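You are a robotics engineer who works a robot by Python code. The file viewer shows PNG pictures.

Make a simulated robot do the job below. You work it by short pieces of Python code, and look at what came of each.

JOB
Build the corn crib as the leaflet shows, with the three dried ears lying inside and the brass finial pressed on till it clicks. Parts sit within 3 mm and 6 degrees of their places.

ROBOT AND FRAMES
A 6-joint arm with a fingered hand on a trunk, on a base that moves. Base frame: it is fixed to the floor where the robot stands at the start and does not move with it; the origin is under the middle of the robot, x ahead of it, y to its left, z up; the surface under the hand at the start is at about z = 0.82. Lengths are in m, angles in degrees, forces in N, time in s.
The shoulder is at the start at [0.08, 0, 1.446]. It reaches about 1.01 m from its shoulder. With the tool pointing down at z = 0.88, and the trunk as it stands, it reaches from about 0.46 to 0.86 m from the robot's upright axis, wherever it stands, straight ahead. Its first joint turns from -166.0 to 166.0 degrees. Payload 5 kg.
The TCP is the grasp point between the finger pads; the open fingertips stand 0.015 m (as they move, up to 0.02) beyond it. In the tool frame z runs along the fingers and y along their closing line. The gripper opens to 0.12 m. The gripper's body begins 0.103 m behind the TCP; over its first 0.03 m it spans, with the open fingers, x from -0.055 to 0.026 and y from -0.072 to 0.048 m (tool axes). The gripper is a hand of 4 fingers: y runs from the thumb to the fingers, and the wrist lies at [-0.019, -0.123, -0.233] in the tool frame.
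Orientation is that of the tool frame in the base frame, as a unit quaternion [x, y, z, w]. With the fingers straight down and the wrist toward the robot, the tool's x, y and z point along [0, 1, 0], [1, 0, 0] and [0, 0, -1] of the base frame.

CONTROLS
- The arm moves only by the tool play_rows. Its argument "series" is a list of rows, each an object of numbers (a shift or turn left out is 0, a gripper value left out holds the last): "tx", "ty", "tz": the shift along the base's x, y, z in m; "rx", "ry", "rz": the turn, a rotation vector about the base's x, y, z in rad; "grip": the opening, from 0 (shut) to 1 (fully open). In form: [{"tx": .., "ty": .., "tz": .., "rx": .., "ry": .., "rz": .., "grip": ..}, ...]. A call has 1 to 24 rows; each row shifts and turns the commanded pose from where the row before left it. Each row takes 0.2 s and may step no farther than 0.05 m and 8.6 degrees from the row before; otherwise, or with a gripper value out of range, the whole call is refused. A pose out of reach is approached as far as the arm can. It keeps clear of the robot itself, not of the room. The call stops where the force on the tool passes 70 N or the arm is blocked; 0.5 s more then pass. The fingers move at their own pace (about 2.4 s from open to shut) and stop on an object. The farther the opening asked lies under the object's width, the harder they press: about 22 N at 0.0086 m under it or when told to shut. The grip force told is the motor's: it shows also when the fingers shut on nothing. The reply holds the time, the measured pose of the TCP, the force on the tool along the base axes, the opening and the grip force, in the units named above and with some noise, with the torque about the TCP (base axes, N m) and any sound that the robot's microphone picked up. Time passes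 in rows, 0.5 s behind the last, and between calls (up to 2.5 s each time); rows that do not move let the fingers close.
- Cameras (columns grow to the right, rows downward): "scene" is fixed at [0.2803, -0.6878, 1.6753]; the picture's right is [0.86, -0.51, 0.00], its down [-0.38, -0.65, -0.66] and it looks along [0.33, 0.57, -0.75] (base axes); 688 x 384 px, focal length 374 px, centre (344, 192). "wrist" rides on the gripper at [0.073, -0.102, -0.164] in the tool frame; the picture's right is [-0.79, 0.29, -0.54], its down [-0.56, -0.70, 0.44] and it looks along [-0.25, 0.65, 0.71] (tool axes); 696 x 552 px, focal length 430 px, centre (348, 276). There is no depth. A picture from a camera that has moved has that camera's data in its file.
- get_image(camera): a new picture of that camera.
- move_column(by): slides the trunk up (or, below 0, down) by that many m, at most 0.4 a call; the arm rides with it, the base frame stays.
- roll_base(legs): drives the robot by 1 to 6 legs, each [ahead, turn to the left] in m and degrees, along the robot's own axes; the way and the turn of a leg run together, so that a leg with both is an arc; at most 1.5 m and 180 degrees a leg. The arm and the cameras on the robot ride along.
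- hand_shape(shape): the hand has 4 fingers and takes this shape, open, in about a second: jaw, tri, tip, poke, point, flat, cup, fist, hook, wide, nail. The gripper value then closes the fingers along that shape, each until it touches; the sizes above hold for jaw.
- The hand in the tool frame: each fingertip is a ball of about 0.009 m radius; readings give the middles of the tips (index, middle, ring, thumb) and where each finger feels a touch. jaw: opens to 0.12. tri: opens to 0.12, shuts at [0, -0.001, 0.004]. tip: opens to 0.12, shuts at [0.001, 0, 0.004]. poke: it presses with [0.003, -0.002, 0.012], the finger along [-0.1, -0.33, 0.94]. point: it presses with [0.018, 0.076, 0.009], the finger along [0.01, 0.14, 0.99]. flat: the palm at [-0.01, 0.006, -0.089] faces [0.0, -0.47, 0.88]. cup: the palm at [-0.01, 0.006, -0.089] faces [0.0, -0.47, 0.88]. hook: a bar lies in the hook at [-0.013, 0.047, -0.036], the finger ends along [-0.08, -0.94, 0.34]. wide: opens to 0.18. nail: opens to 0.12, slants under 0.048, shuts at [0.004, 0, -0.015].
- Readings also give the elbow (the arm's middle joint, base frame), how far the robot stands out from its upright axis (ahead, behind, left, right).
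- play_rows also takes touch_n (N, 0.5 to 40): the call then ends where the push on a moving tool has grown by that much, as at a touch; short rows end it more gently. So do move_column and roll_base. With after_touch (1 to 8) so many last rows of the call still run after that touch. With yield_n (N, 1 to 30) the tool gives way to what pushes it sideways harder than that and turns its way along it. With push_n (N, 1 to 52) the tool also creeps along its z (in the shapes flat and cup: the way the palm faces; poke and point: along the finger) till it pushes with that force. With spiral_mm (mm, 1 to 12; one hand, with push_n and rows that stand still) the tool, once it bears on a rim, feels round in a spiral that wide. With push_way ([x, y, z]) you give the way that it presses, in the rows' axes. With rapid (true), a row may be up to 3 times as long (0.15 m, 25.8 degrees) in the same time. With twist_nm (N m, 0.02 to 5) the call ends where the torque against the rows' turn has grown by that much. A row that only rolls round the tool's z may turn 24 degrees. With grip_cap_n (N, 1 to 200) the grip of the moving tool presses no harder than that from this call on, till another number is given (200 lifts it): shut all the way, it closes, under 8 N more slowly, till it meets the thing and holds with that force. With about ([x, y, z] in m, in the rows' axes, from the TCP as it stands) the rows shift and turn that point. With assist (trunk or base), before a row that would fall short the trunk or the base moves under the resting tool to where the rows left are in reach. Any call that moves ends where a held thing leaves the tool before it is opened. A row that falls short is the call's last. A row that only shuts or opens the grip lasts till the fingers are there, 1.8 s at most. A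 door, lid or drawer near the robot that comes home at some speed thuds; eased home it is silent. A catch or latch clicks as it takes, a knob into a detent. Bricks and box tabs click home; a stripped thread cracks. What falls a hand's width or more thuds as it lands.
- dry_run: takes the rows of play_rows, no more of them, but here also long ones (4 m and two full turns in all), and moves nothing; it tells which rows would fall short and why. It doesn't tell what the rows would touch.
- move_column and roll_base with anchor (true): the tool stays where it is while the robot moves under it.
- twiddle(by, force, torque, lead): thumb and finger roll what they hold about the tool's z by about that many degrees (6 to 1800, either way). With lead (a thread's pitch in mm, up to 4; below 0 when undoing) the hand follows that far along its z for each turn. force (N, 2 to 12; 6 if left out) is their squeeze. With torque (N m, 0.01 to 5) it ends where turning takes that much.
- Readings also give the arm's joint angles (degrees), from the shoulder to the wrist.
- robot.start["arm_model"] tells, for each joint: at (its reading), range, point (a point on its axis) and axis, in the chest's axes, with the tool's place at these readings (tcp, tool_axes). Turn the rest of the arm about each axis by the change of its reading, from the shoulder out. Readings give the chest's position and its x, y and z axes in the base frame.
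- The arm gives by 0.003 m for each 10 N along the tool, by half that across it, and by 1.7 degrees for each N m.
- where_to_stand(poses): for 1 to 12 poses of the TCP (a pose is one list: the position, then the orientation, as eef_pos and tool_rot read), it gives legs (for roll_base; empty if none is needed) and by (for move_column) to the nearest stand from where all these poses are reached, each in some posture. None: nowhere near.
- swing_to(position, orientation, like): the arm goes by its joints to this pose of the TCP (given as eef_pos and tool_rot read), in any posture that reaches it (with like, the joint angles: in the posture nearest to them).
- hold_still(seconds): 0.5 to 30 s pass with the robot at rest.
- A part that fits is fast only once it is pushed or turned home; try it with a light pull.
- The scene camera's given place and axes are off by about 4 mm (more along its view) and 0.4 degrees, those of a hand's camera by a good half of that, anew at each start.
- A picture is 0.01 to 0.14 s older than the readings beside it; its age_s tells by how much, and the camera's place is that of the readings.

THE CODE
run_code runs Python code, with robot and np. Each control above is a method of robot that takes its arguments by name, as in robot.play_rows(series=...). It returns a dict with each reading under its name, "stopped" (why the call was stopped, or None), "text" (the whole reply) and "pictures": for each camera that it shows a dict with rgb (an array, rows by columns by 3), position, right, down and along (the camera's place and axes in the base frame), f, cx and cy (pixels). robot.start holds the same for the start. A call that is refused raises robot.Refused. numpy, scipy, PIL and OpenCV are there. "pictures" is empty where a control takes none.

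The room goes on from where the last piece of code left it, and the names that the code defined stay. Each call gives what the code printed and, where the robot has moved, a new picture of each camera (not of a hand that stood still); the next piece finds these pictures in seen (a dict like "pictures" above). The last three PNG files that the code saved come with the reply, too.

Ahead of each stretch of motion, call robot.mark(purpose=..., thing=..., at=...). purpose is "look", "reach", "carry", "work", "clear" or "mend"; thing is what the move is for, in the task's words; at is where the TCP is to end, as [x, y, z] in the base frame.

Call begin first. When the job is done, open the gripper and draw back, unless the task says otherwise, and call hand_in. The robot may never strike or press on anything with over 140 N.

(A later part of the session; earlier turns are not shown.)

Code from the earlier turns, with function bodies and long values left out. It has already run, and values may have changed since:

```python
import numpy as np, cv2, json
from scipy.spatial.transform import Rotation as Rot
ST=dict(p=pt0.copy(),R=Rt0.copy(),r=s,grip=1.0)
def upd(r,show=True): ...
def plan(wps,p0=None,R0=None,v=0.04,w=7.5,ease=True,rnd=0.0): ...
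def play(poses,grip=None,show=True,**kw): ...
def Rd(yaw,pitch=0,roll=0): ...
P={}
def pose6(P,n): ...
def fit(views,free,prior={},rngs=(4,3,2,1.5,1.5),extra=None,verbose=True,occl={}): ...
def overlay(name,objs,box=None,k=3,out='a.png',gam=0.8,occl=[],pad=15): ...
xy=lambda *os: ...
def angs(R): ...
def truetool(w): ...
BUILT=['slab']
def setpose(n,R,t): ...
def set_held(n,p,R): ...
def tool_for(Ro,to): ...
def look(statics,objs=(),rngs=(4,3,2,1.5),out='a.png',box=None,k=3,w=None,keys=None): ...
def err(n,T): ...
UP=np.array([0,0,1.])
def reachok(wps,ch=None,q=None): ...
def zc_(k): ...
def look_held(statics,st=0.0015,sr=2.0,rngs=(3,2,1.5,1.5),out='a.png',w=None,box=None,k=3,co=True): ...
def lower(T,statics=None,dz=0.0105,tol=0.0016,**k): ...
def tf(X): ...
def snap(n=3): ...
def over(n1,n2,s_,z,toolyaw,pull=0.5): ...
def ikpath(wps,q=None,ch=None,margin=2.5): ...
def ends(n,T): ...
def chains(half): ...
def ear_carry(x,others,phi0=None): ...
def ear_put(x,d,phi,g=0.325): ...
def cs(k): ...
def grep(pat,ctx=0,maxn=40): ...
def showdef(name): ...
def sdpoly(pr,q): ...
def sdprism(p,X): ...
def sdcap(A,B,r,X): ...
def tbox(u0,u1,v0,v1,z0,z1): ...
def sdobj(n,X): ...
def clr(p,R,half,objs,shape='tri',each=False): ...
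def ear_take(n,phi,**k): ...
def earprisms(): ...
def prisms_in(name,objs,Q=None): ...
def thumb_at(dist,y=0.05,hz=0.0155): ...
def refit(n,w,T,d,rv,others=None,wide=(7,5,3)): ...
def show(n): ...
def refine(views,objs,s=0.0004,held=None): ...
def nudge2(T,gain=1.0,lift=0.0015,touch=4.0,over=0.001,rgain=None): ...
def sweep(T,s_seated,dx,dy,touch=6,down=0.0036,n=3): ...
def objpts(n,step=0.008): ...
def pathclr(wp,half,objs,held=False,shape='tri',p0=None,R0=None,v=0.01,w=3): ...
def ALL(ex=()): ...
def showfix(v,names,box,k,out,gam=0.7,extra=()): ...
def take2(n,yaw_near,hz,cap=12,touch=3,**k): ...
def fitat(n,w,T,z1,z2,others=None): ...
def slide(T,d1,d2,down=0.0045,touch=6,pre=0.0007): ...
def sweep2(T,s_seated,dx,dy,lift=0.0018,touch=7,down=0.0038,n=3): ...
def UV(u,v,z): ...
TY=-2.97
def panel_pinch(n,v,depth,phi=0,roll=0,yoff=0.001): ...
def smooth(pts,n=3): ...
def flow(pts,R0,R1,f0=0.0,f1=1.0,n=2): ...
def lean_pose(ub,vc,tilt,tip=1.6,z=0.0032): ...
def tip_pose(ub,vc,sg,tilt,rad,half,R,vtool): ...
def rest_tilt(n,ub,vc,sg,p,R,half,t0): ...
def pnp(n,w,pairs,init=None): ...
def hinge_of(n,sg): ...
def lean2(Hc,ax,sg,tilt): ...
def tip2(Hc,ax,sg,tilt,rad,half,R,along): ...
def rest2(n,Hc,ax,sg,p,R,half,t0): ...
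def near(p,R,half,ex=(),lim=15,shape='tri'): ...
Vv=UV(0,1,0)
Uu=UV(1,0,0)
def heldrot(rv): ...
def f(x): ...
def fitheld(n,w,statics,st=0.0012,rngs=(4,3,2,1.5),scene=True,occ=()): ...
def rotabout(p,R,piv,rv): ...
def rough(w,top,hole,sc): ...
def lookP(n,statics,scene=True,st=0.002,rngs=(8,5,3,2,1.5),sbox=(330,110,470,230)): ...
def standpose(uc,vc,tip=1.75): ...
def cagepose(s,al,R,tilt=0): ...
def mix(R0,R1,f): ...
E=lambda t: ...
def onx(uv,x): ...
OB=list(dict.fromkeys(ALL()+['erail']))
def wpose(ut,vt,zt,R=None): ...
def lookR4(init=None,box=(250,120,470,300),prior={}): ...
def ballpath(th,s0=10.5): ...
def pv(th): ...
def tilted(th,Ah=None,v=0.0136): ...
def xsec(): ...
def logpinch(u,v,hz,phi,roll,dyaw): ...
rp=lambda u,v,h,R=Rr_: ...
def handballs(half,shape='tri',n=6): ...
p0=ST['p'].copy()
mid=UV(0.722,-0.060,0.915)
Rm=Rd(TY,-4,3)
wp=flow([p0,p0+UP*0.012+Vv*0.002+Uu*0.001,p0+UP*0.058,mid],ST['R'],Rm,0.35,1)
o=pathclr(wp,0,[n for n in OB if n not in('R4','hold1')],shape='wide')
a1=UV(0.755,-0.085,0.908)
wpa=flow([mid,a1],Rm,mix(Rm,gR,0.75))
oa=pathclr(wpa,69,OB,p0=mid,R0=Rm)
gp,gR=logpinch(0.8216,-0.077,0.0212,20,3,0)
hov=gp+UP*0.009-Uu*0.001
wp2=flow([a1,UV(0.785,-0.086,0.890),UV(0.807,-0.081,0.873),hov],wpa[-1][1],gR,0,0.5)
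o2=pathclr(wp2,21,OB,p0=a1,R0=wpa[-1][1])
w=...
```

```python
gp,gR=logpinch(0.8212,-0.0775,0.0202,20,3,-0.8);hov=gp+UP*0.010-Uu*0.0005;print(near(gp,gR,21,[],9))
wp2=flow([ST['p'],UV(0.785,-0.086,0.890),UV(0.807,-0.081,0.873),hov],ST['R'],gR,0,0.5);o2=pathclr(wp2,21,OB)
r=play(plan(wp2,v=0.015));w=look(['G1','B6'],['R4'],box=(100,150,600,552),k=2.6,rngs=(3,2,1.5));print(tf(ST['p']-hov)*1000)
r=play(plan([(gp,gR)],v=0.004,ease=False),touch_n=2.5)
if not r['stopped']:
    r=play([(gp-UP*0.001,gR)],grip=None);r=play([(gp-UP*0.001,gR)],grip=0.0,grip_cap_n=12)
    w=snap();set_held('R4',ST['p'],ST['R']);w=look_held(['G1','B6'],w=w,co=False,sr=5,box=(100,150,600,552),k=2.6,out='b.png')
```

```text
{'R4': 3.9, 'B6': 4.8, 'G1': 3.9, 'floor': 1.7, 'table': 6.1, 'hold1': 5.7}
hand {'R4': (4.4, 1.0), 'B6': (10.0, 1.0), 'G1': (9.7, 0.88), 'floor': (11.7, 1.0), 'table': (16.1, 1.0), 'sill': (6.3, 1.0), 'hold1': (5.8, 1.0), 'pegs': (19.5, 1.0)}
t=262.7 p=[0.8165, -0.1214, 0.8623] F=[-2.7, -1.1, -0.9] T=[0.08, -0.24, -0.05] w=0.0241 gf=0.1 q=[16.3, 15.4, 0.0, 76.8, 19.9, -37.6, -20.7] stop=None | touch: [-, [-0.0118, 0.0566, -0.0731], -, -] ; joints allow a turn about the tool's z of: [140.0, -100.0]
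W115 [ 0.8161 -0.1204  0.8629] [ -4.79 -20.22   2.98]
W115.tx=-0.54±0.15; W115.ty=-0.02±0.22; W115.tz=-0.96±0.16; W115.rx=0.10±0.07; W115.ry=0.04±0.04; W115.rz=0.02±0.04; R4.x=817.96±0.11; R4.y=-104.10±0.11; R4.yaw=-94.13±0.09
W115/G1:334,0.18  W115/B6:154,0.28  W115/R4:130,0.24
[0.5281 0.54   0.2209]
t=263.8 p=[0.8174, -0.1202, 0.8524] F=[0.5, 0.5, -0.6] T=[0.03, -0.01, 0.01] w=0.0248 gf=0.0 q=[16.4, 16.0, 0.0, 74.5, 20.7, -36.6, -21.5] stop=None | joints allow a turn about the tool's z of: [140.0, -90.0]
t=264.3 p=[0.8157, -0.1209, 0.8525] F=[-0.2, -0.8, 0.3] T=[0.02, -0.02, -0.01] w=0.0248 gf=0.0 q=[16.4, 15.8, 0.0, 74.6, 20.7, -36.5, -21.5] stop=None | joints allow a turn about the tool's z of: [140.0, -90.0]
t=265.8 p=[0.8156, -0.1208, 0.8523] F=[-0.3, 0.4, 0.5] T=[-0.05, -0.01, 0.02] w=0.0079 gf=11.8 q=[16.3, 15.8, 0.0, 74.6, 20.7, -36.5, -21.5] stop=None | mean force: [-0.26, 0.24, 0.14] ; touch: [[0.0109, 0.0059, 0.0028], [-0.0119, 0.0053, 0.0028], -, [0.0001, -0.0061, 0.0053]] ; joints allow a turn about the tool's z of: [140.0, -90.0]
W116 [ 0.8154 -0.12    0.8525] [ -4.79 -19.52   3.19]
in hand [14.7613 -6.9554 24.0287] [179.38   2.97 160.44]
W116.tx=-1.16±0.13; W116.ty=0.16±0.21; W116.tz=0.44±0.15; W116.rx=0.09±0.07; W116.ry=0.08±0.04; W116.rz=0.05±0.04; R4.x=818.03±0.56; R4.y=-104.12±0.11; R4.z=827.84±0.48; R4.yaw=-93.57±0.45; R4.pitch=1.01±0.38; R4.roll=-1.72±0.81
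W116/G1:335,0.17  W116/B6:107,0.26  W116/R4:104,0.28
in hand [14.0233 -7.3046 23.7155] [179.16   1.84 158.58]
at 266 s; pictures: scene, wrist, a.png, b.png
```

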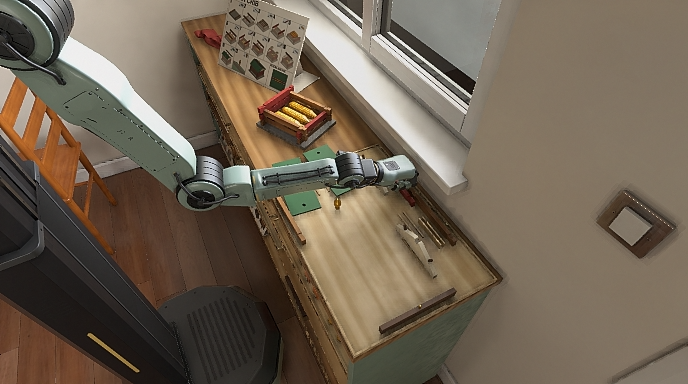

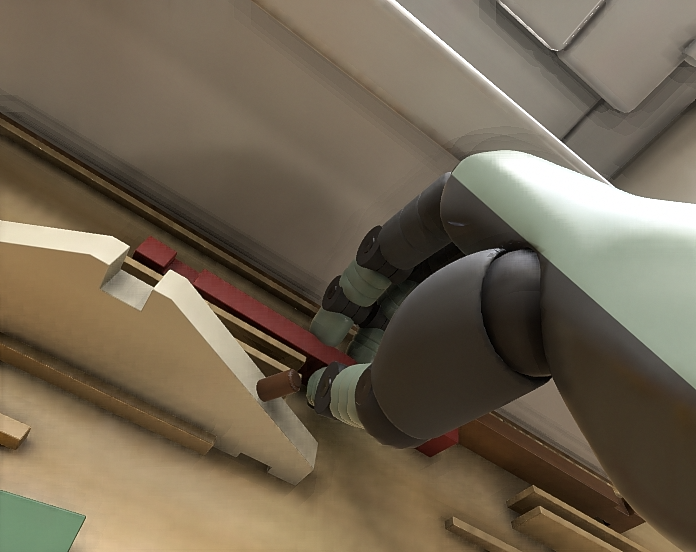

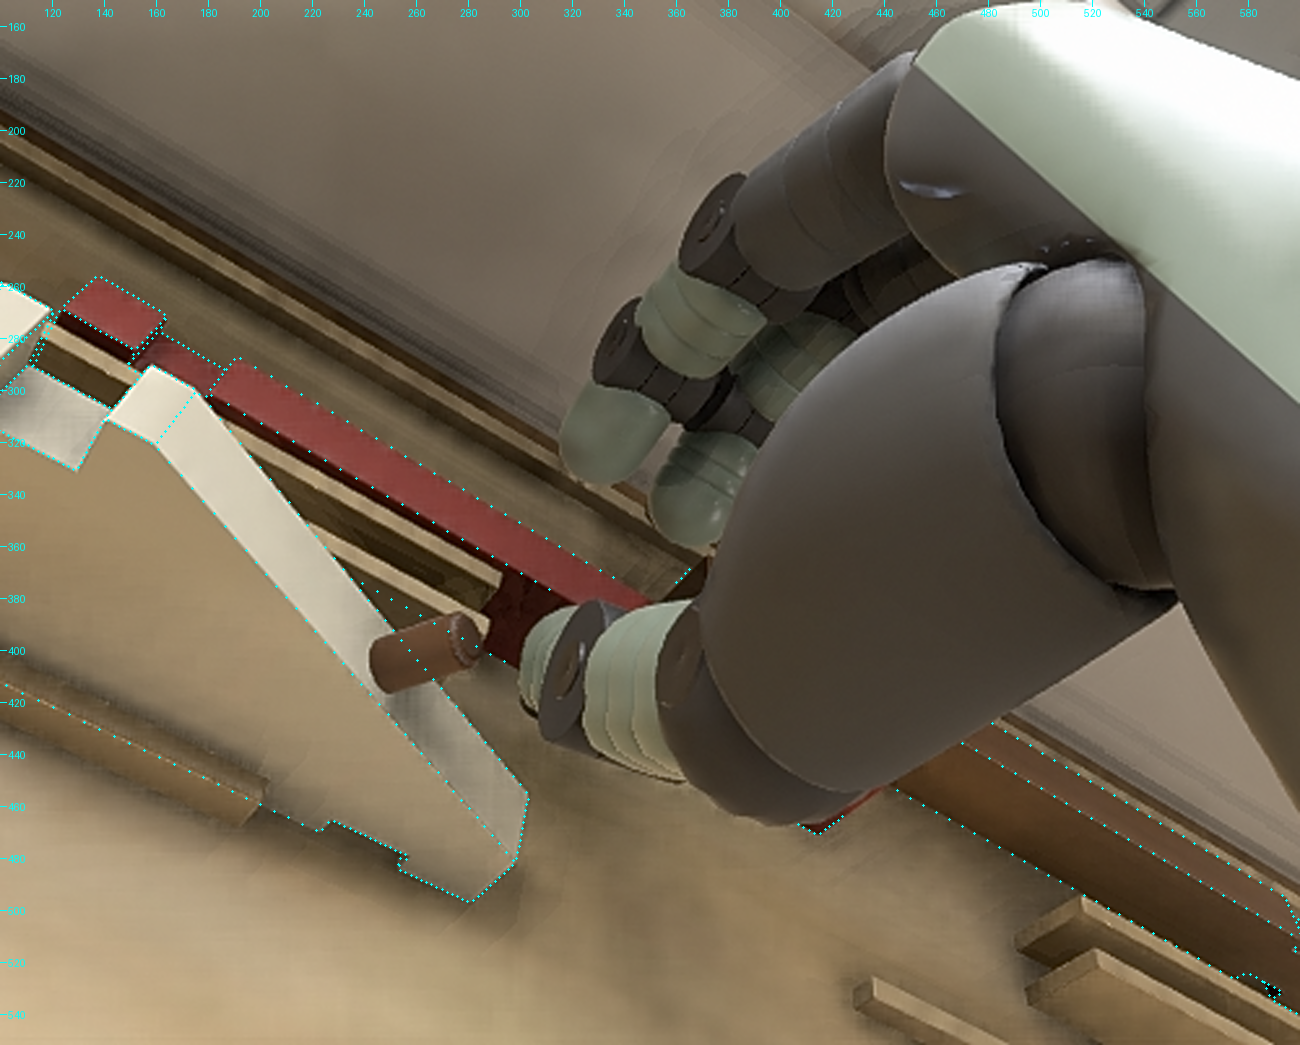

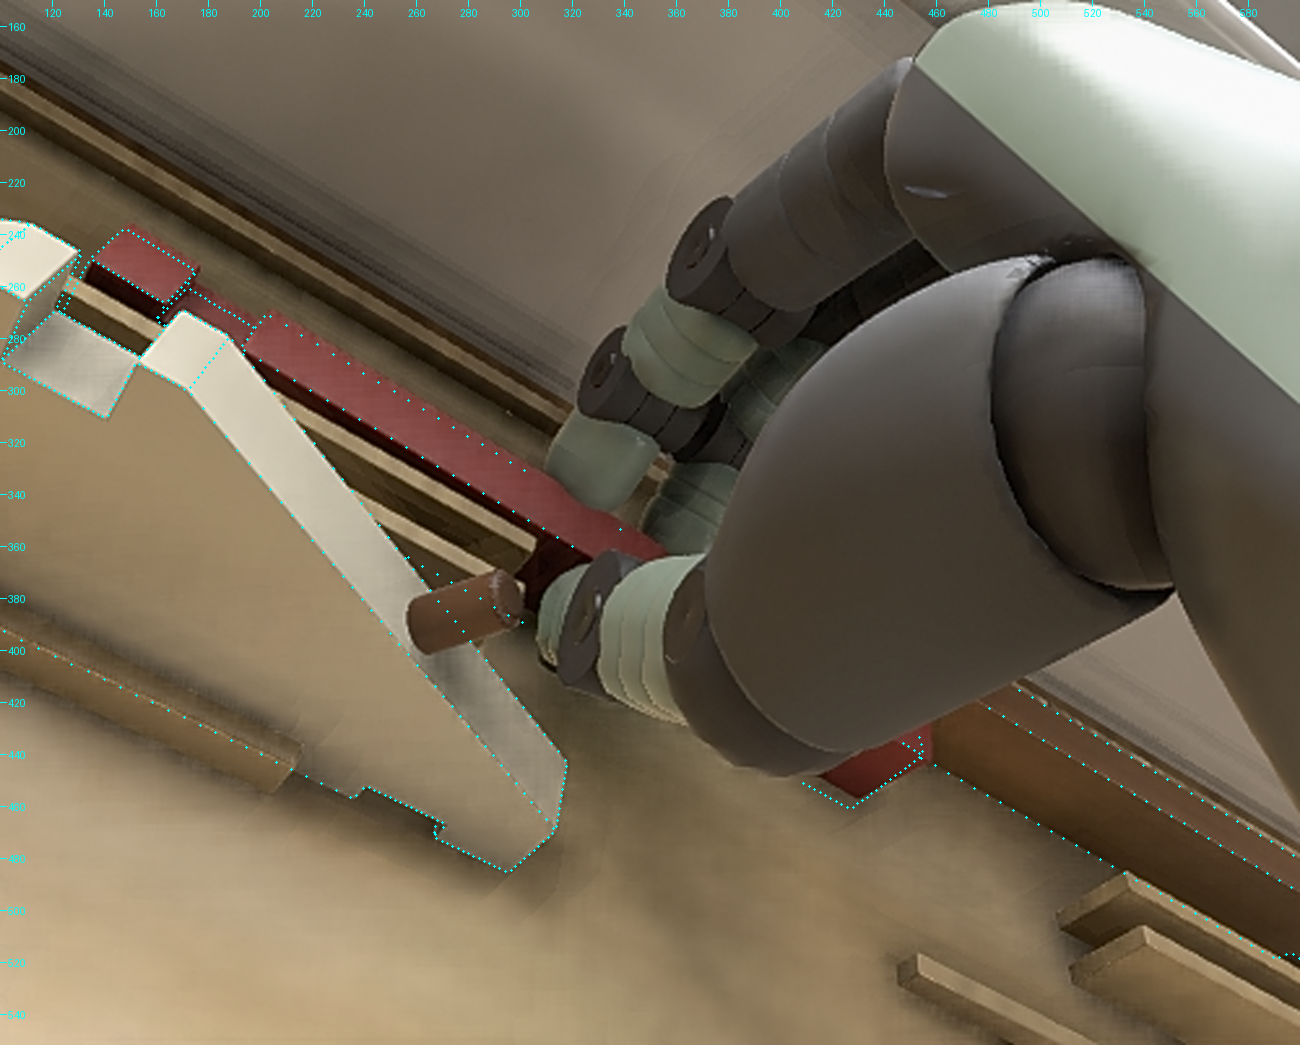

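```python
_ch=chains
def chains(half):
    f,t=_ch(half);f[3]=(43,-82,13);return f,t
print(clr(*truetool('W115'),21,['sill']))
piv=ST['p']+ST['R']@np.array([0,0,0.0045]);Rr,tr=pose6(P,'R4')
setpose('R4',Rot.from_rotvec(Vv*np.radians(-9)).as_matrix()@Rr,tr+Uu*0.002+UP*0.001);set_held('R4',ST['p'],ST['R'])
fitheld('R4',w,['G1','B6'],st=0.0015,scene=True,rngs=(5,3,2,1.5));overlay(w,['R4'],box=(100,200,500,500),k=3.5)
p0,R0=ST['p'].copy(),ST['R'].copy();piv=p0+R0@np.array([0,0,0.0045]);Lp=[]
for h,dphi,du,dv in((2,1.5,0,0),(6,4.5,0,0),(11,7.5,-0.3,0),(17,10.5,-1,0),(22,12,-2.5,0),(26,12,-8,0),(34,12,-18,0),(48,11,-28,0),(62,9,-40,0)):
    p_,R_=rotabout(p0,R0,piv,[0,-dphi,0]);Lp.append((p_+UP*h/1000+Uu*du/1000+Vv*dv/1000,R_))
o=pathclr(Lp,13.5,[n for n in OB if n!='R4'],held=True,v=0.002,w=1);print([clr(p_,R_,13.5,['sill','G1'],each=True) for p_,R_ in Lp]);reachok(Lp)
for n in['carry','lower','over','target','ends','err','slide','sweep','release','settle','tool_for']: showdef(n)
```

```text
0.2
in hand [14.1028 -5.0858 23.4501] [179.03   1.71 167.58]
W116.tx=-1.19±0.14; W116.ty=0.22±0.23; W116.tz=0.44±0.15; W116.rx=0.11±0.07; W116.ry=0.09±0.04; W116.rz=0.07±0.05; R4.x=821.63±0.44; R4.y=-104.75±0.10; R4.z=828.82±0.33; R4.yaw=-95.46±0.40; R4.pitch=-0.64±0.33; R4.roll=7.58±0.48
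W116/G1:335,0.16  W116/B6:106,0.27  W116/R4:137,0.20  S116/R4:65,0.35
in hand [13.684  -3.5658 24.0023] [-179.62    4.03  167.92]
hand {'B6': (6.0, 0.0), 'G1': (9.1, 0.0), 'floor': (4.0, 0.0), 'table': (8.3, 0.0), 'sill': (5.0, 0.0), 'hold1': (5.1, 0.03), 'pegs': (17.4, 0.0)}
held {'B6': (6.0, 0.23), 'G1': (8.8, 0.97), 'floor': (0.1, 0.0), 'table': (4.4, 0.0), 'hold1': (2.9, 0.0), 'pegs': (14.5, 0.9)}
[{'sill': 5.5, 'G1': 9.3}, {'sill': 7.9, 'G1': 10.7}, {'sill': 9.5, 'G1': 12.9}, {'sill': 10.4, 'G1': 15.0}, {'sill': 10.3, 'G1': 16.0}, {'sill': 12.7, 'G1': 16.6}, {'sill': 16.4, 'G1': 18.0}, {'sill': 17.8, 'G1': 20.4}, {'sill': 27.1, 'G1': 28.3}]
ik err 0.0 qmin [ 16.   6.  75.  22. -37. -36.] qmax [ 18.  15.  92.  36. -25. -23.] end [ 18.   6.  92.  26. -37. -25.]
# carry code50 def carry(T,thing,zc=0.925,hover=0.014,rise=0.03,drop=0.025):
    tp,tR=tool_for(*T);wp=relieve(arc(ST['p'],ST['R'],tp+UP*hover,tR,zc,rise=rise,drop=drop),1,11)
    if wp is None or not reachok(wp+[(tp,tR)]): return False
    robot.mark(purpose='carry',thing=thing,at=tp.tolist());go(wp);return True

# lower code32 def lower(T,statics=None,dz=0.0105,tol=0.0016,**k):
    statics=BUILT if statics is None else statics;n=HELD['n']
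    toward(T,dz);w=look_held(statics,out='b.png',box=(60,120,560,552),k=2.4);err(n,T)
    Ro,to=pose6(P,n)
    if np.linalg.norm((to-T[1])[:2])>tol or abs(np.degrees(Rot.from_matrix(Ro@T[0].T).as_rotvec()[2]))>1.2: print('still off');return w
    seat(T,**k);w=look_held(statics);err(n,T);return w

# over code49 def over(n1,n2,s_,z,toolyaw,pull=0.5):
    """target on the notches of logs n1,n2 at their s_ end, drawn part way to the nominal place"""
    a,b=notch(n1,s_),notch(n2,s_);m=(a+b)/2;d=a-b
    if n1[0]=='B': nom=np.array([0,s_*P['cB']]);y0=0
    else: nom=np.array([s_*P['cR'],0]);y0=90
    ang=np.degrees(np.arctan2(d[1],d[0]));da=(ang-y0+90)%180-90
    xy_=m[:2]*(1-pull)+nom*pull;print('notches',a[:2]*1000,b[:2]*1000,'->',xy_*1000,round(da,2))
    return target(xy_[0],xy_[1],z,y0+da*(1-pull*0.5),toolyaw)

# target code24 def target(x,y,z,yaw,toolyaw):
    Ro,to=slabT(x,y,z,yaw);p,R=tool_for(Ro,to)
    if abs(wrap(angs(R)[0]-toolyaw))>90: Ro=Ro@Rz(180)
    return Ro,to

# ends code56 def ends(n,T):
    R,t=pose6(P,n);c=P['cR'] if n[0] in 'RG' and n!='RG' else P['cB'];Rs=pose6(P,'slab')[0]
    o=[((t+s_*c*R[:,0])-(T[1]+s_*c*T[0][:,0]))@Rs*1000 for s_ in(1,-1)];print('ends',o[0].round(1),o[1].round(1));return np.array(o)

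# err code24 def err(n,T):
    Ro,to=pose6(P,n);Rs=pose6(P,'slab')[0]
    print(n,'off target (slab axes) mm',((to-T[1])@Rs*1000).round(2),'deg',np.degrees(Rot.from_matrix(Ro@T[0].T).as_rotvec()@Rs).round(2))

# slide code115 def slide(T,d1,d2,down=0.0045,touch=6,pre=0.0007):
    """held log on both rims: move its +x end by d1 and its -x end by d2 (slab axes, mm) under a light load, then down"""
    Ro,to=pose6(P,HELD['n']);n=HELD['n'];c=P['cR'] if n[0] in 'RG' and n!='RG' else P['cB'];Rs=pose6(P,'slab')[0]
    a,b=Rs@np.r_[d1,0]/1000,Rs@np.r_[d2,0]/1000;d=(a+b)/2;ang=np.degrees(np.cross(Ro[:,0],(a-b)/2)[2]/c);ps=[]
    k=int(np.ceil((down-pre)/0.0016))
    for f,z in[(0.5,pre*0.7),(1,pre),(1,pre)]+[(1,pre+(down-pre)*(i+1)/k) for i in range(k)]:
        M=Rz(ang*f);ps.append((to+M@(ST['p']-to)+d*f-UP*z,M@ST['R']))
    return play(ps,touch_n=touch)

# sweep code105 def sweep(T,s_seated,dx,dy,touch=6,down=0.0036,n=3):
    """held log, one end seated: move the high end by dx,dy (slab axes), then tip it down about the seated end"""
    Ro,to=pose6(P,HELD['n']);c=P['cR'] if HELD['n'][0] in 'RG' and HELD['n']!='RG' else P['cB'];Rs=pose6(P,'slab')[0]
    piv=to+s_seated*c*Ro[:,0];arm=-2*s_seated*c*Ro[:,0];d=Rs@np.array([dx,dy,0]);u=arm/np.linalg.norm(arm);dl=u*(d@u);dt=d-dl
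    ps=[]
    for f,g in[(0.5,0.1),(1,0.2),(1,0.3)]+[(1,0.3+0.85*(i+1)/n) for i in range(n)]:
        M=Rot.from_rotvec(np.cross(arm,dt*f-UP*down*g)/(arm@arm)).as_matrix();ps.append((piv+M@(ST['p']-piv)+dl*f,M@ST['R']))
    return play(ps,touch_n=touch)

# release code34 def release(g=0.2,up=0.035,thing='brown log',pre=None):
    robot.mark(purpose='clear',thing=thing,at=(ST['p']+UP*up).tolist())
    pre=pre or [];p,R=pre[-1] if pre else (ST['p'].copy(),ST['R'].copy())
    ps=pre+[(p,R)]*2+plan([(p+UP*up,None)],p0=p,R0=R,v=0.02)
    r=play(ps,grip=[None]*len(pre)+[g]+[None]*(len(ps)-len(pre)-1))
    if HELD['n'] not in BUILT: BUILT.append(HELD['n'])
    return r

# settle code30 def settle(n,z=None):
    P[n+'.roll']=0.;P[n+'.pitch']=0.
    if z is not None: P[n+'.z']=z

# tool_for code24 def tool_for(Ro,to):
    R=Ro@HELD['R'].T;return to-R@HELD['t'],R
at 266 s; pictures: a.png
```

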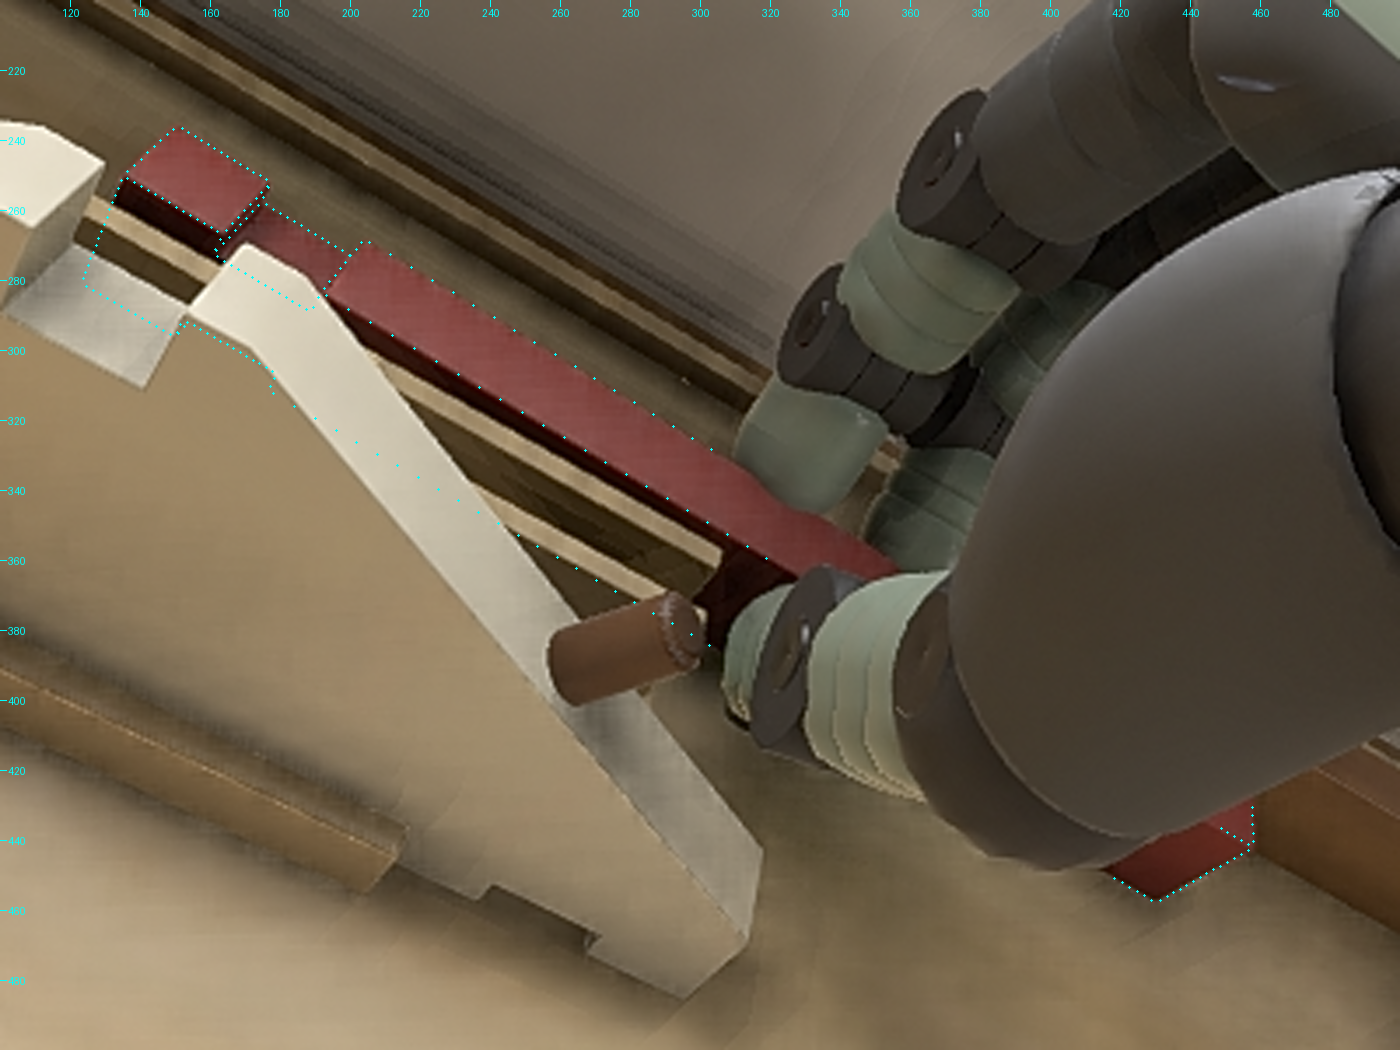

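```python
print([zc_(k) for k in range(6)],P['R3.z'],P['B2.z'])
T=over('B3','B2',-1,P['R3.z'],-63,pull=0.0)
tp,tR=tool_for(*T);print(tp,angs(tR))
def earclr(p,R,half):
    B=handballs(half);X=B[:,:3]@R.T+p;return [round(1000*float((sdprism(pr,X)-B[:,3]).min()),1) for pr in earprisms()]
print(min(earclr(tp,tR,13.5)),min(earclr(tp,tR,19)),near(tp,tR,19,['R4'],15))
hov=tp+UP*0.014
wp=flow([Lp[-1][0],Lp[-1][0]+UP*0.014-Uu*0.03+Vv*0.03,np.r_[hov[:2]+[0.0,-0.07],0.945],hov+UP*0.022,hov],Lp[-1][1],tR,0.0,0.85)
o=pathclr(wp,13.5,[n for n in OB if n!='R4'],held=True,p0=Lp[-1][0],R0=Lp[-1][1]);reachok(Lp+wp+[(tp,tR)]);print(ikpath(Lp+wp)[0])
```

```text
[0.010189957519601953, 0.023707013595557443, 0.037224069671512934, 0.05074112574746842, 0.06425818182342391, 0.0777752378993794] 0.8889979613967727 0.8754809053208172
notches [ 67.1815 -86.0904] [-68.3104 -85.3406] -> [ -0.5644 -85.7155] -0.32
[0.7038 0.2457 1.7505] [-65.71 -12.11   3.95]
852.7 851.7 {}
hand {}
held {'G1': (10.7, 0.0), 'pegs': (19.2, 0.0)}
ik err 0.0682 qmin [ -41.   -1.    7.  -68. -115.  -36.] qmax [ 18. 124. 108.  36. -25.  65.] end [ -41.  124.   10.  -66. -115.   62.]
68.2384725409892
at 266 s; pictures: none, as the robot has not moved
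```

```python
T=over('B3','B2',-1,zc_(3),-63,pull=0.0)
tp,tR=tool_for(*T);print(tp,angs(tR))
print(min(earclr(tp,tR,13.5)),min(earclr(tp,tR,19)),near(tp,tR,19,['R4'],15))
hov=tp+UP*0.014
wp=flow([Lp[-1][0],Lp[-1][0]+UP*0.014-Uu*0.03+Vv*0.03,np.r_[hov[:2]+[0.0,-0.07],0.945],hov+UP*0.018,hov],Lp[-1][1],tR,0.0,0.85)
o=pathclr(wp,13.5,[n for n in OB if n!='R4'],held=True,p0=Lp[-1][0],R0=Lp[-1][1]);reachok(Lp+wp+[(tp,tR)]);print(ikpath(Lp+wp)[0])
```

```text
notches [ 67.1815 -86.0904] [-68.3104 -85.3406] -> [ -0.5644 -85.7155] -0.32
[0.7038 0.2457 0.9122] [-65.71 -12.11   3.95]
19.6 16.4 {'R2': 12.5}
hand {'R2': (24.4, 1.0)}
held {'R2': (19.7, 1.0), 'B3': (6.2, 1.0), 'B2': (6.2, 1.0), 'G1': (10.9, 0.0), 'pegs': (19.2, 0.0)}
ik err 0.0 qmin [ -40.    1.   63.  -52. -106.  -36.] qmax [ 18.  32. 105.  36. -25.  99.] end [ -40.   32.   63.  -49. -102.   99.]
2.2324007741284107e-05
at 266 s; pictures: none, as the robot has not moved
```

```python
robot.mark(purpose='carry',thing='red log',at=tp.tolist())
r=play(Lp+plan(wp,p0=Lp[-1][0],R0=Lp[-1][1],v=0.035))
w=look_held(BUILT,sr=4,rngs=(5,3,2,1.5),box=(60,60,620,552),k=2.4);err('R4',T)
```

```text
t=270.8 p=[0.7042, 0.2431, 0.926] F=[-1.3, 1.1, 0.4] T=[0.01, -0.01, 0.01] w=0.008 gf=12.0 q=[-40.4, 31.8, 0.0, 65.7, -50.0, -103.7, 97.0] stop=None | touch: [[0.0116, 0.0062, 0.0025], [-0.0105, 0.0056, 0.003], -, [-0.0001, -0.0061, 0.0055]] ; joints allow a turn about the tool's z of: [50.0, -230.0]
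W117 [0.7042 0.2439 0.9267] [-65.5  -12.39   4.09]
coarse (np.float64(0.0), np.float64(0.0), 0, 0) 8.66
in hand [13.684  -3.5658 24.0023] [-179.62    4.03  167.92]
W117.tx=-0.71±0.29; W117.ty=0.73±0.33; W117.tz=0.93±0.21; W117.rx=-0.16±0.08; W117.ry=0.13±0.07; W117.rz=-0.06±0.05; R4.x=718.68±0.14; R4.y=248.16±0.19; R4.z=902.08±0.26; R4.yaw=-155.88±0.20; R4.pitch=0.23±0.23; R4.roll=4.00±0.29
W117/slab:98,0.68  W117/B4:43,0.41  W117/B5:47,0.20  W117/R2:179,0.30  W117/B3:136,0.39  W117/B2:105,0.25  W117/R4:199,0.12
in hand [14.0136 -2.7908 24.1592] [-179.68    3.76  171.7 ]
R4 off target (slab axes) mm [-0.7  -2.52 13.08] deg [-4.   -0.22  0.21]
at 271 s; pictures: scene, wrist, a.png
```

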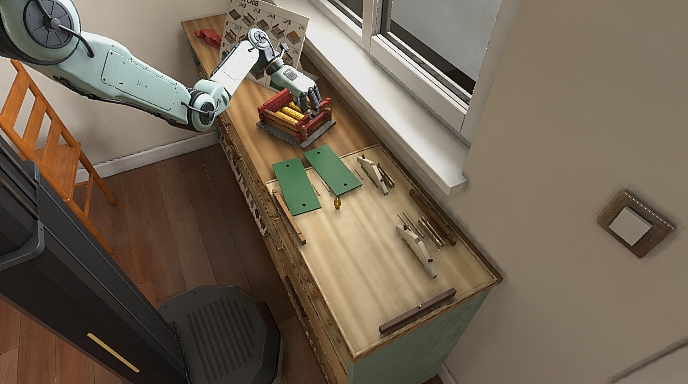

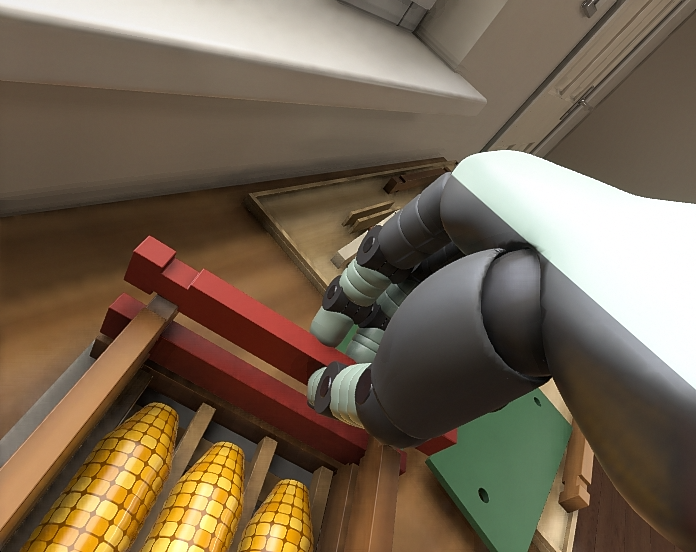

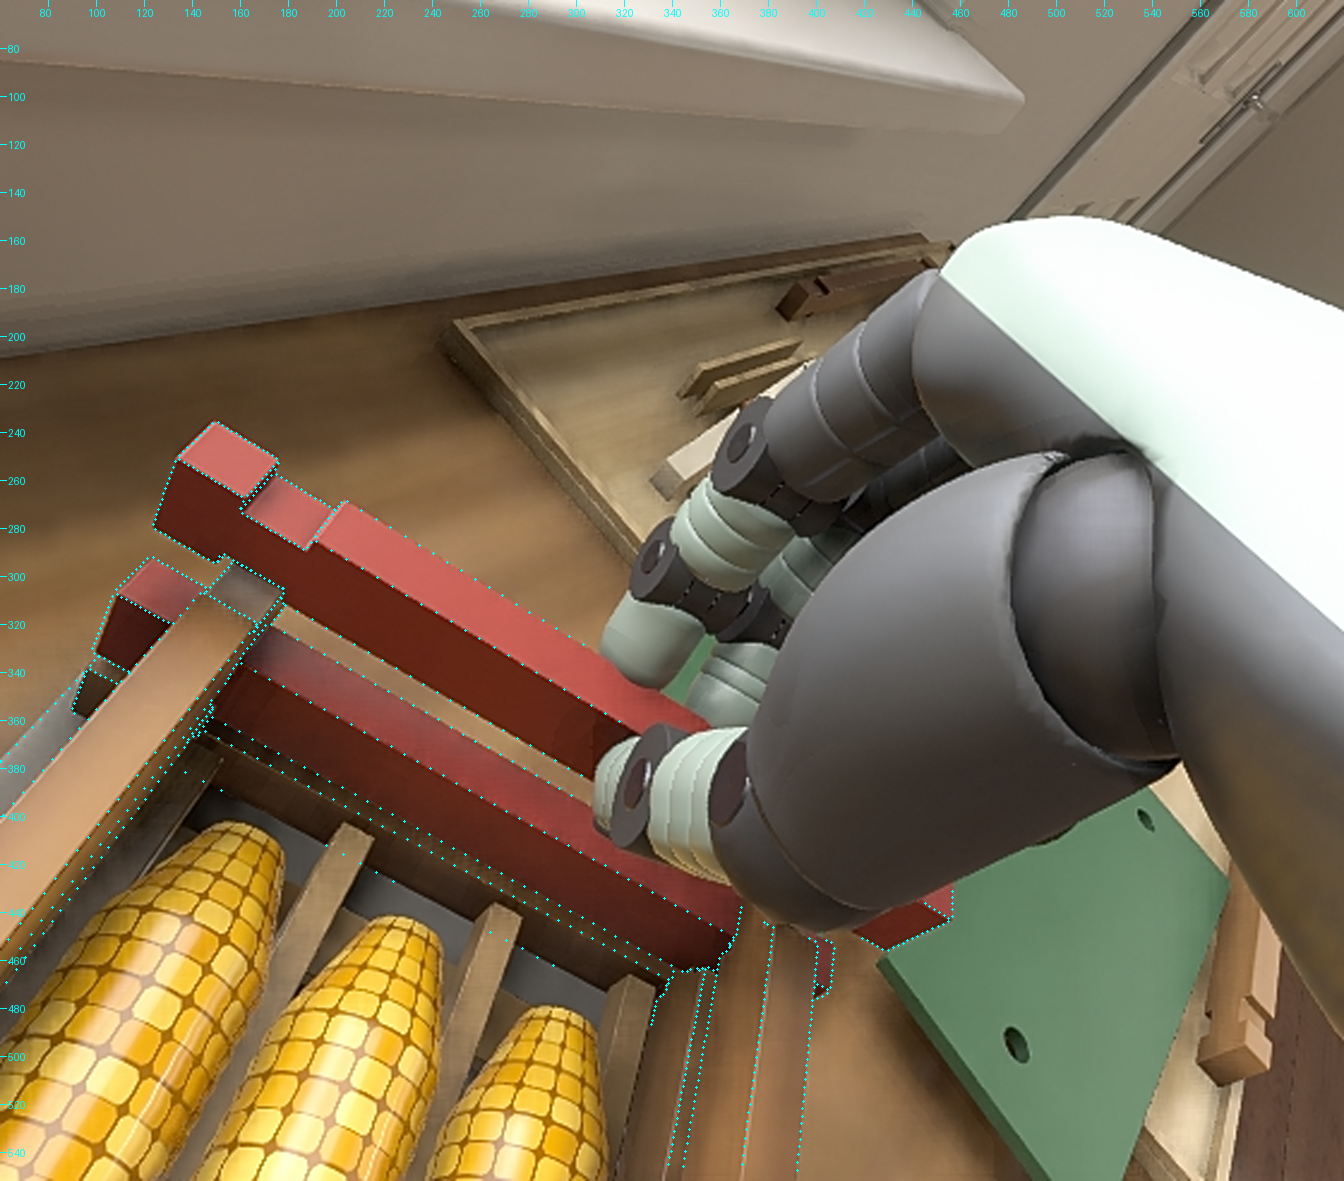

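```python
showdef('seat');showdef('toward')
tp,tR=tool_for(*T);reachok([(tp+UP*0.0105,tR),(tp,tR)])
w=lower(T,tol=0.0009);e=ends('R4',T)
```

```text
# seat code28 def seat(T,touch=3.0,over=0.0015,step=0.003,fixrot=False):
    Ro,to=pose6(P,HELD['n']);dz=to[2]-T[1][2]
    tp,tR=tool_for(*T)
    if not fixrot:   # keep small tilts, correct only turn and place
        a=np.degrees(Rot.from_matrix(T[0]@Ro.T).as_rotvec()[2]);tR=Rz(a)@ST['R'];tp=T[1]-tR@HELD['t']
    zs_=np.r_[dz-0.0005,np.arange(dz-0.0005-step,-over+0.0005,-step),-over]
    return play([(tp+UP*z,tR) for z in zs_],touch_n=touch)

# toward code27 def toward(T,dz,v=0.01,w=3,**kw):
    tp,tR=tool_for(*T);ps=plan([(tp+UP*dz,tR)],v=v,w=w);return play(ps+[ps[-1]],**kw)

ik err 0.0 qmin [ -39.   32.   65.  -46. -104.   96.] qmax [ -39.   32.   67.  -46. -103.   98.] end [ -39.   32.   65.  -46. -103.   98.]
t=271.8 p=[0.7044, 0.2442, 0.9231] F=[0.3, 0.1, -0.9] T=[-0.02, 0.0, 0.01] w=0.0089 gf=11.8 q=[-38.9, 31.6, 0.0, 67.6, -45.8, -103.9, 96.0] stop=None | touch: [[0.0108, 0.0056, 0.003], [-0.0107, 0.0066, 0.0031], -, [0.0004, -0.0066, 0.0039]] ; joints allow a turn about the tool's z of: [50.0, -230.0]
W118 [0.7041 0.2449 0.9237] [-65.75  -7.91   3.8 ]
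coarse (np.float64(-1.0), np.float64(0.0), 0, 0) 9.05
in hand [13.9628 -3.035  24.1592] [179.32   3.76 171.7 ]
W118.tx=-0.75±0.28; W118.ty=0.44±0.32; W118.tz=0.79±0.20; W118.rx=-0.08±0.08; W118.ry=0.14±0.07; W118.rz=0.00±0.05; R4.x=718.01±0.13; R4.y=251.02±0.18; R4.z=899.34±0.28; R4.yaw=-154.40±0.18; R4.pitch=0.16±0.24; R4.roll=-1.65±0.29
W118/slab:115,0.67  W118/B4:43,0.20  W118/B5:50,0.20  W118/R2:137,0.35  W118/B3:125,0.36  W118/B2:96,0.23  W118/R4:197,0.11
in hand [13.9225 -3.1196 24.0342] [178.57   3.34 170.34]
R4 off target (slab axes) mm [-0.15  0.37 10.35] deg [ 1.65 -0.14  1.7 ]
still off
ends [-0.1 -1.7 10.2] [-0.2  2.4 10.5]
at 272 s; pictures: scene, wrist, b.png
```

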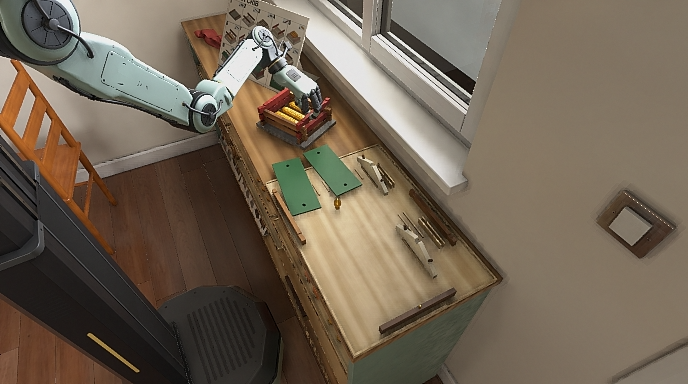

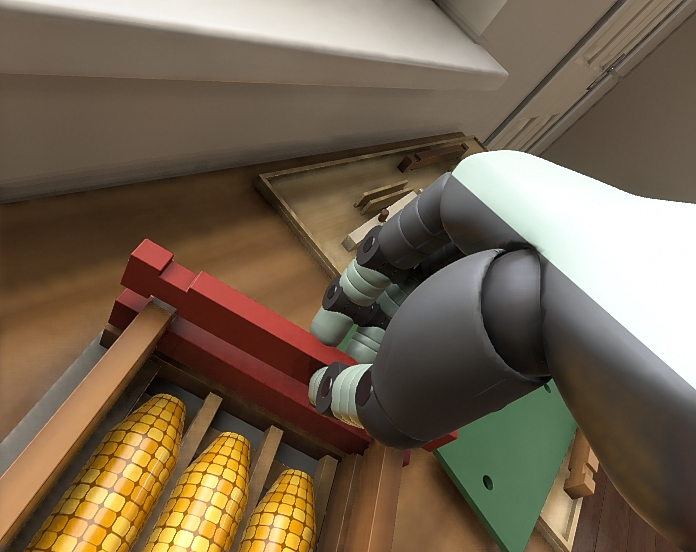

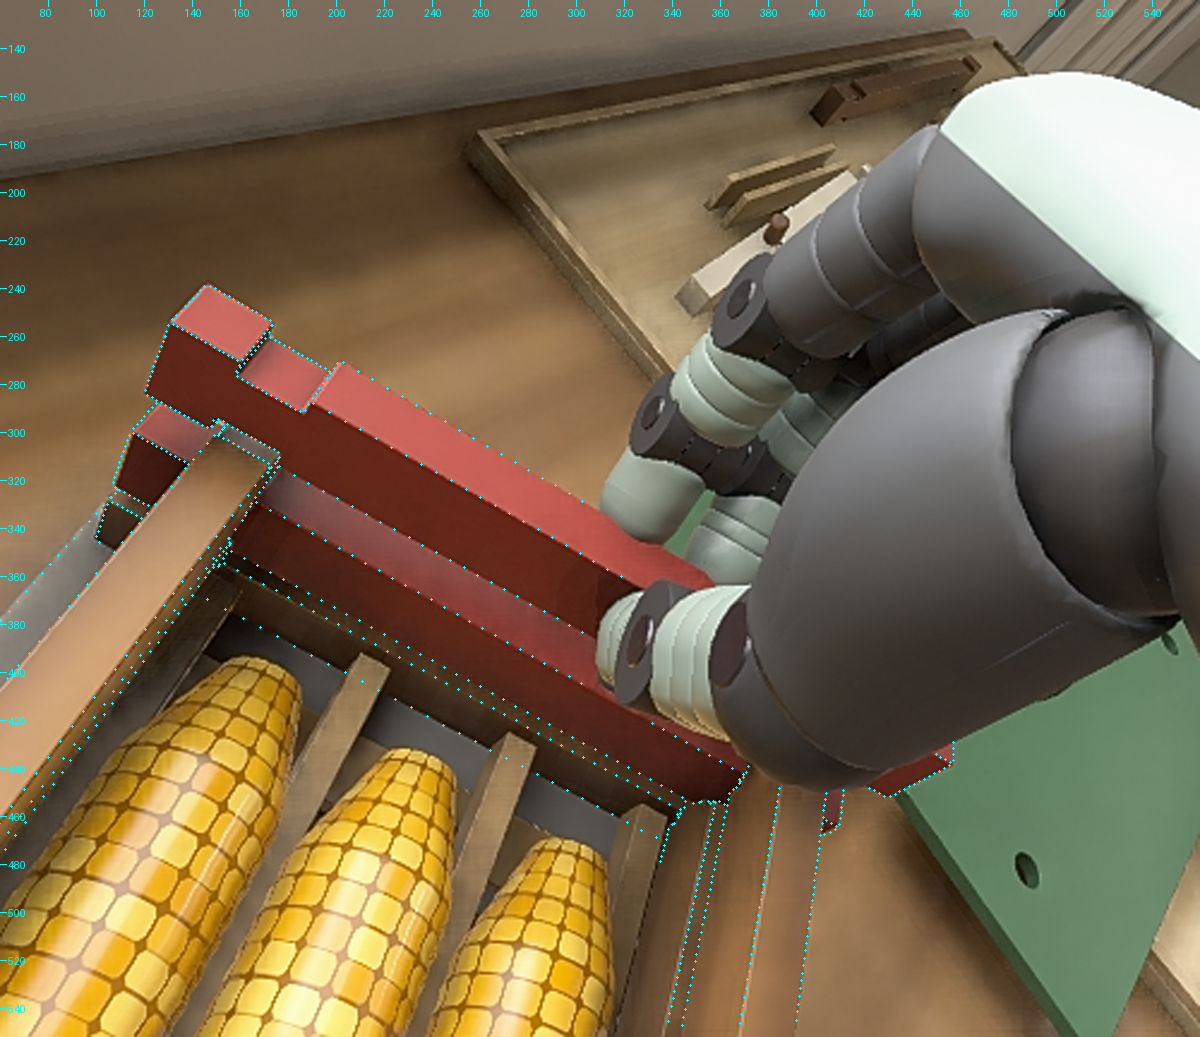

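```python
w=lower(T,dz=0.0088,tol=0.0009);e=ends('R4',T)
```

```text
t=272.4 p=[0.704, 0.2448, 0.9223] F=[0.1, 0.2, 0.3] T=[-0.01, -0.01, 0.01] w=0.0082 gf=12.2 q=[-39.6, 32.7, 0.0, 64.6, -47.3, -104.3, 98.4] stop=None | touch: [[0.0111, 0.0061, 0.0032], [-0.0105, 0.0063, 0.0041], -, [0.0, -0.0065, 0.0044]] ; joints allow a turn about the tool's z of: [50.0, -230.0]
W119 [0.7039 0.2459 0.9225] [-67.29  -9.87   3.79]
coarse (np.float64(-0.5), np.float64(1.0), 0, 0) 9.55
in hand [14.2335 -3.2439 23.7882] [178.08   2.34 170.37]
W119.tx=-1.02±0.28; W119.ty=0.55±0.34; W119.tz=0.75±0.21; W119.rx=-0.12±0.08; W119.ry=0.06±0.07; W119.rz=0.03±0.05; R4.x=718.63±0.13; R4.y=251.56±0.19; R4.z=898.05±0.28; R4.yaw=-155.65±0.17; R4.pitch=0.85±0.22; R4.roll=0.09±0.29
W119/slab:100,0.76  W119/B4:41,0.37  W119/B5:44,0.27  W119/R2:134,0.37  W119/B3:122,0.46  W119/B2:98,0.25  W119/R4:199,0.10
in hand [14.2065 -3.2757 23.7989] [178.43   2.61 170.18]
R4 off target (slab axes) mm [0.65 0.61 9.06] deg [-0.09 -0.85  0.44]
t=273.7 p=[0.7041, 0.2447, 0.9127] F=[-0.5, 1.1, 1.6] T=[-0.02, 0.01, 0.02] w=0.0078 gf=11.6 q=[-39.6, 32.9, 0.0, 62.7, -47.0, -103.4, 100.1] stop=None | touch: [[0.0107, 0.0067, 0.0031], [-0.0107, 0.0064, 0.0038], -, [0.0003, -0.0065, 0.0041]] ; joints allow a turn about the tool's z of: [40.0, -230.0]
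W120 [0.7037 0.2454 0.9128] [-67.88  -9.78   3.82]
coarse (np.float64(0.5), np.float64(-1.0), 0, 0) 8.75
in hand [13.8955 -3.1546 24.0439] [178.92   3.61 170.15]
W120.tx=-1.19±0.25; W120.ty=0.20±0.33; W120.tz=1.22±0.21; W120.rx=-0.10±0.08; W120.ry=0.17±0.07; W120.rz=-0.05±0.05; R4.x=718.36±0.14; R4.y=249.99±0.20; R4.z=888.32±0.29; R4.yaw=-156.80±0.19; R4.pitch=-0.48±0.24; R4.roll=-0.23±0.31
W120/slab:105,0.60  W120/B4:42,0.44  W120/B5:46,0.22  W120/R2:114,0.46  W120/B3:134,0.33  W120/B2:87,0.25  W120/R4:182,0.13
in hand [13.8648 -3.1892 23.8672] [178.76   3.93 169.91]
R4 off target (slab axes) mm [-0.25 -0.72 -0.68] deg [ 0.24  0.48 -0.71]
ends [-0.2  0.1 -0.1] [-0.3 -1.6 -1.3]
at 274 s; pictures: scene, wrist, b.png, a.png
```

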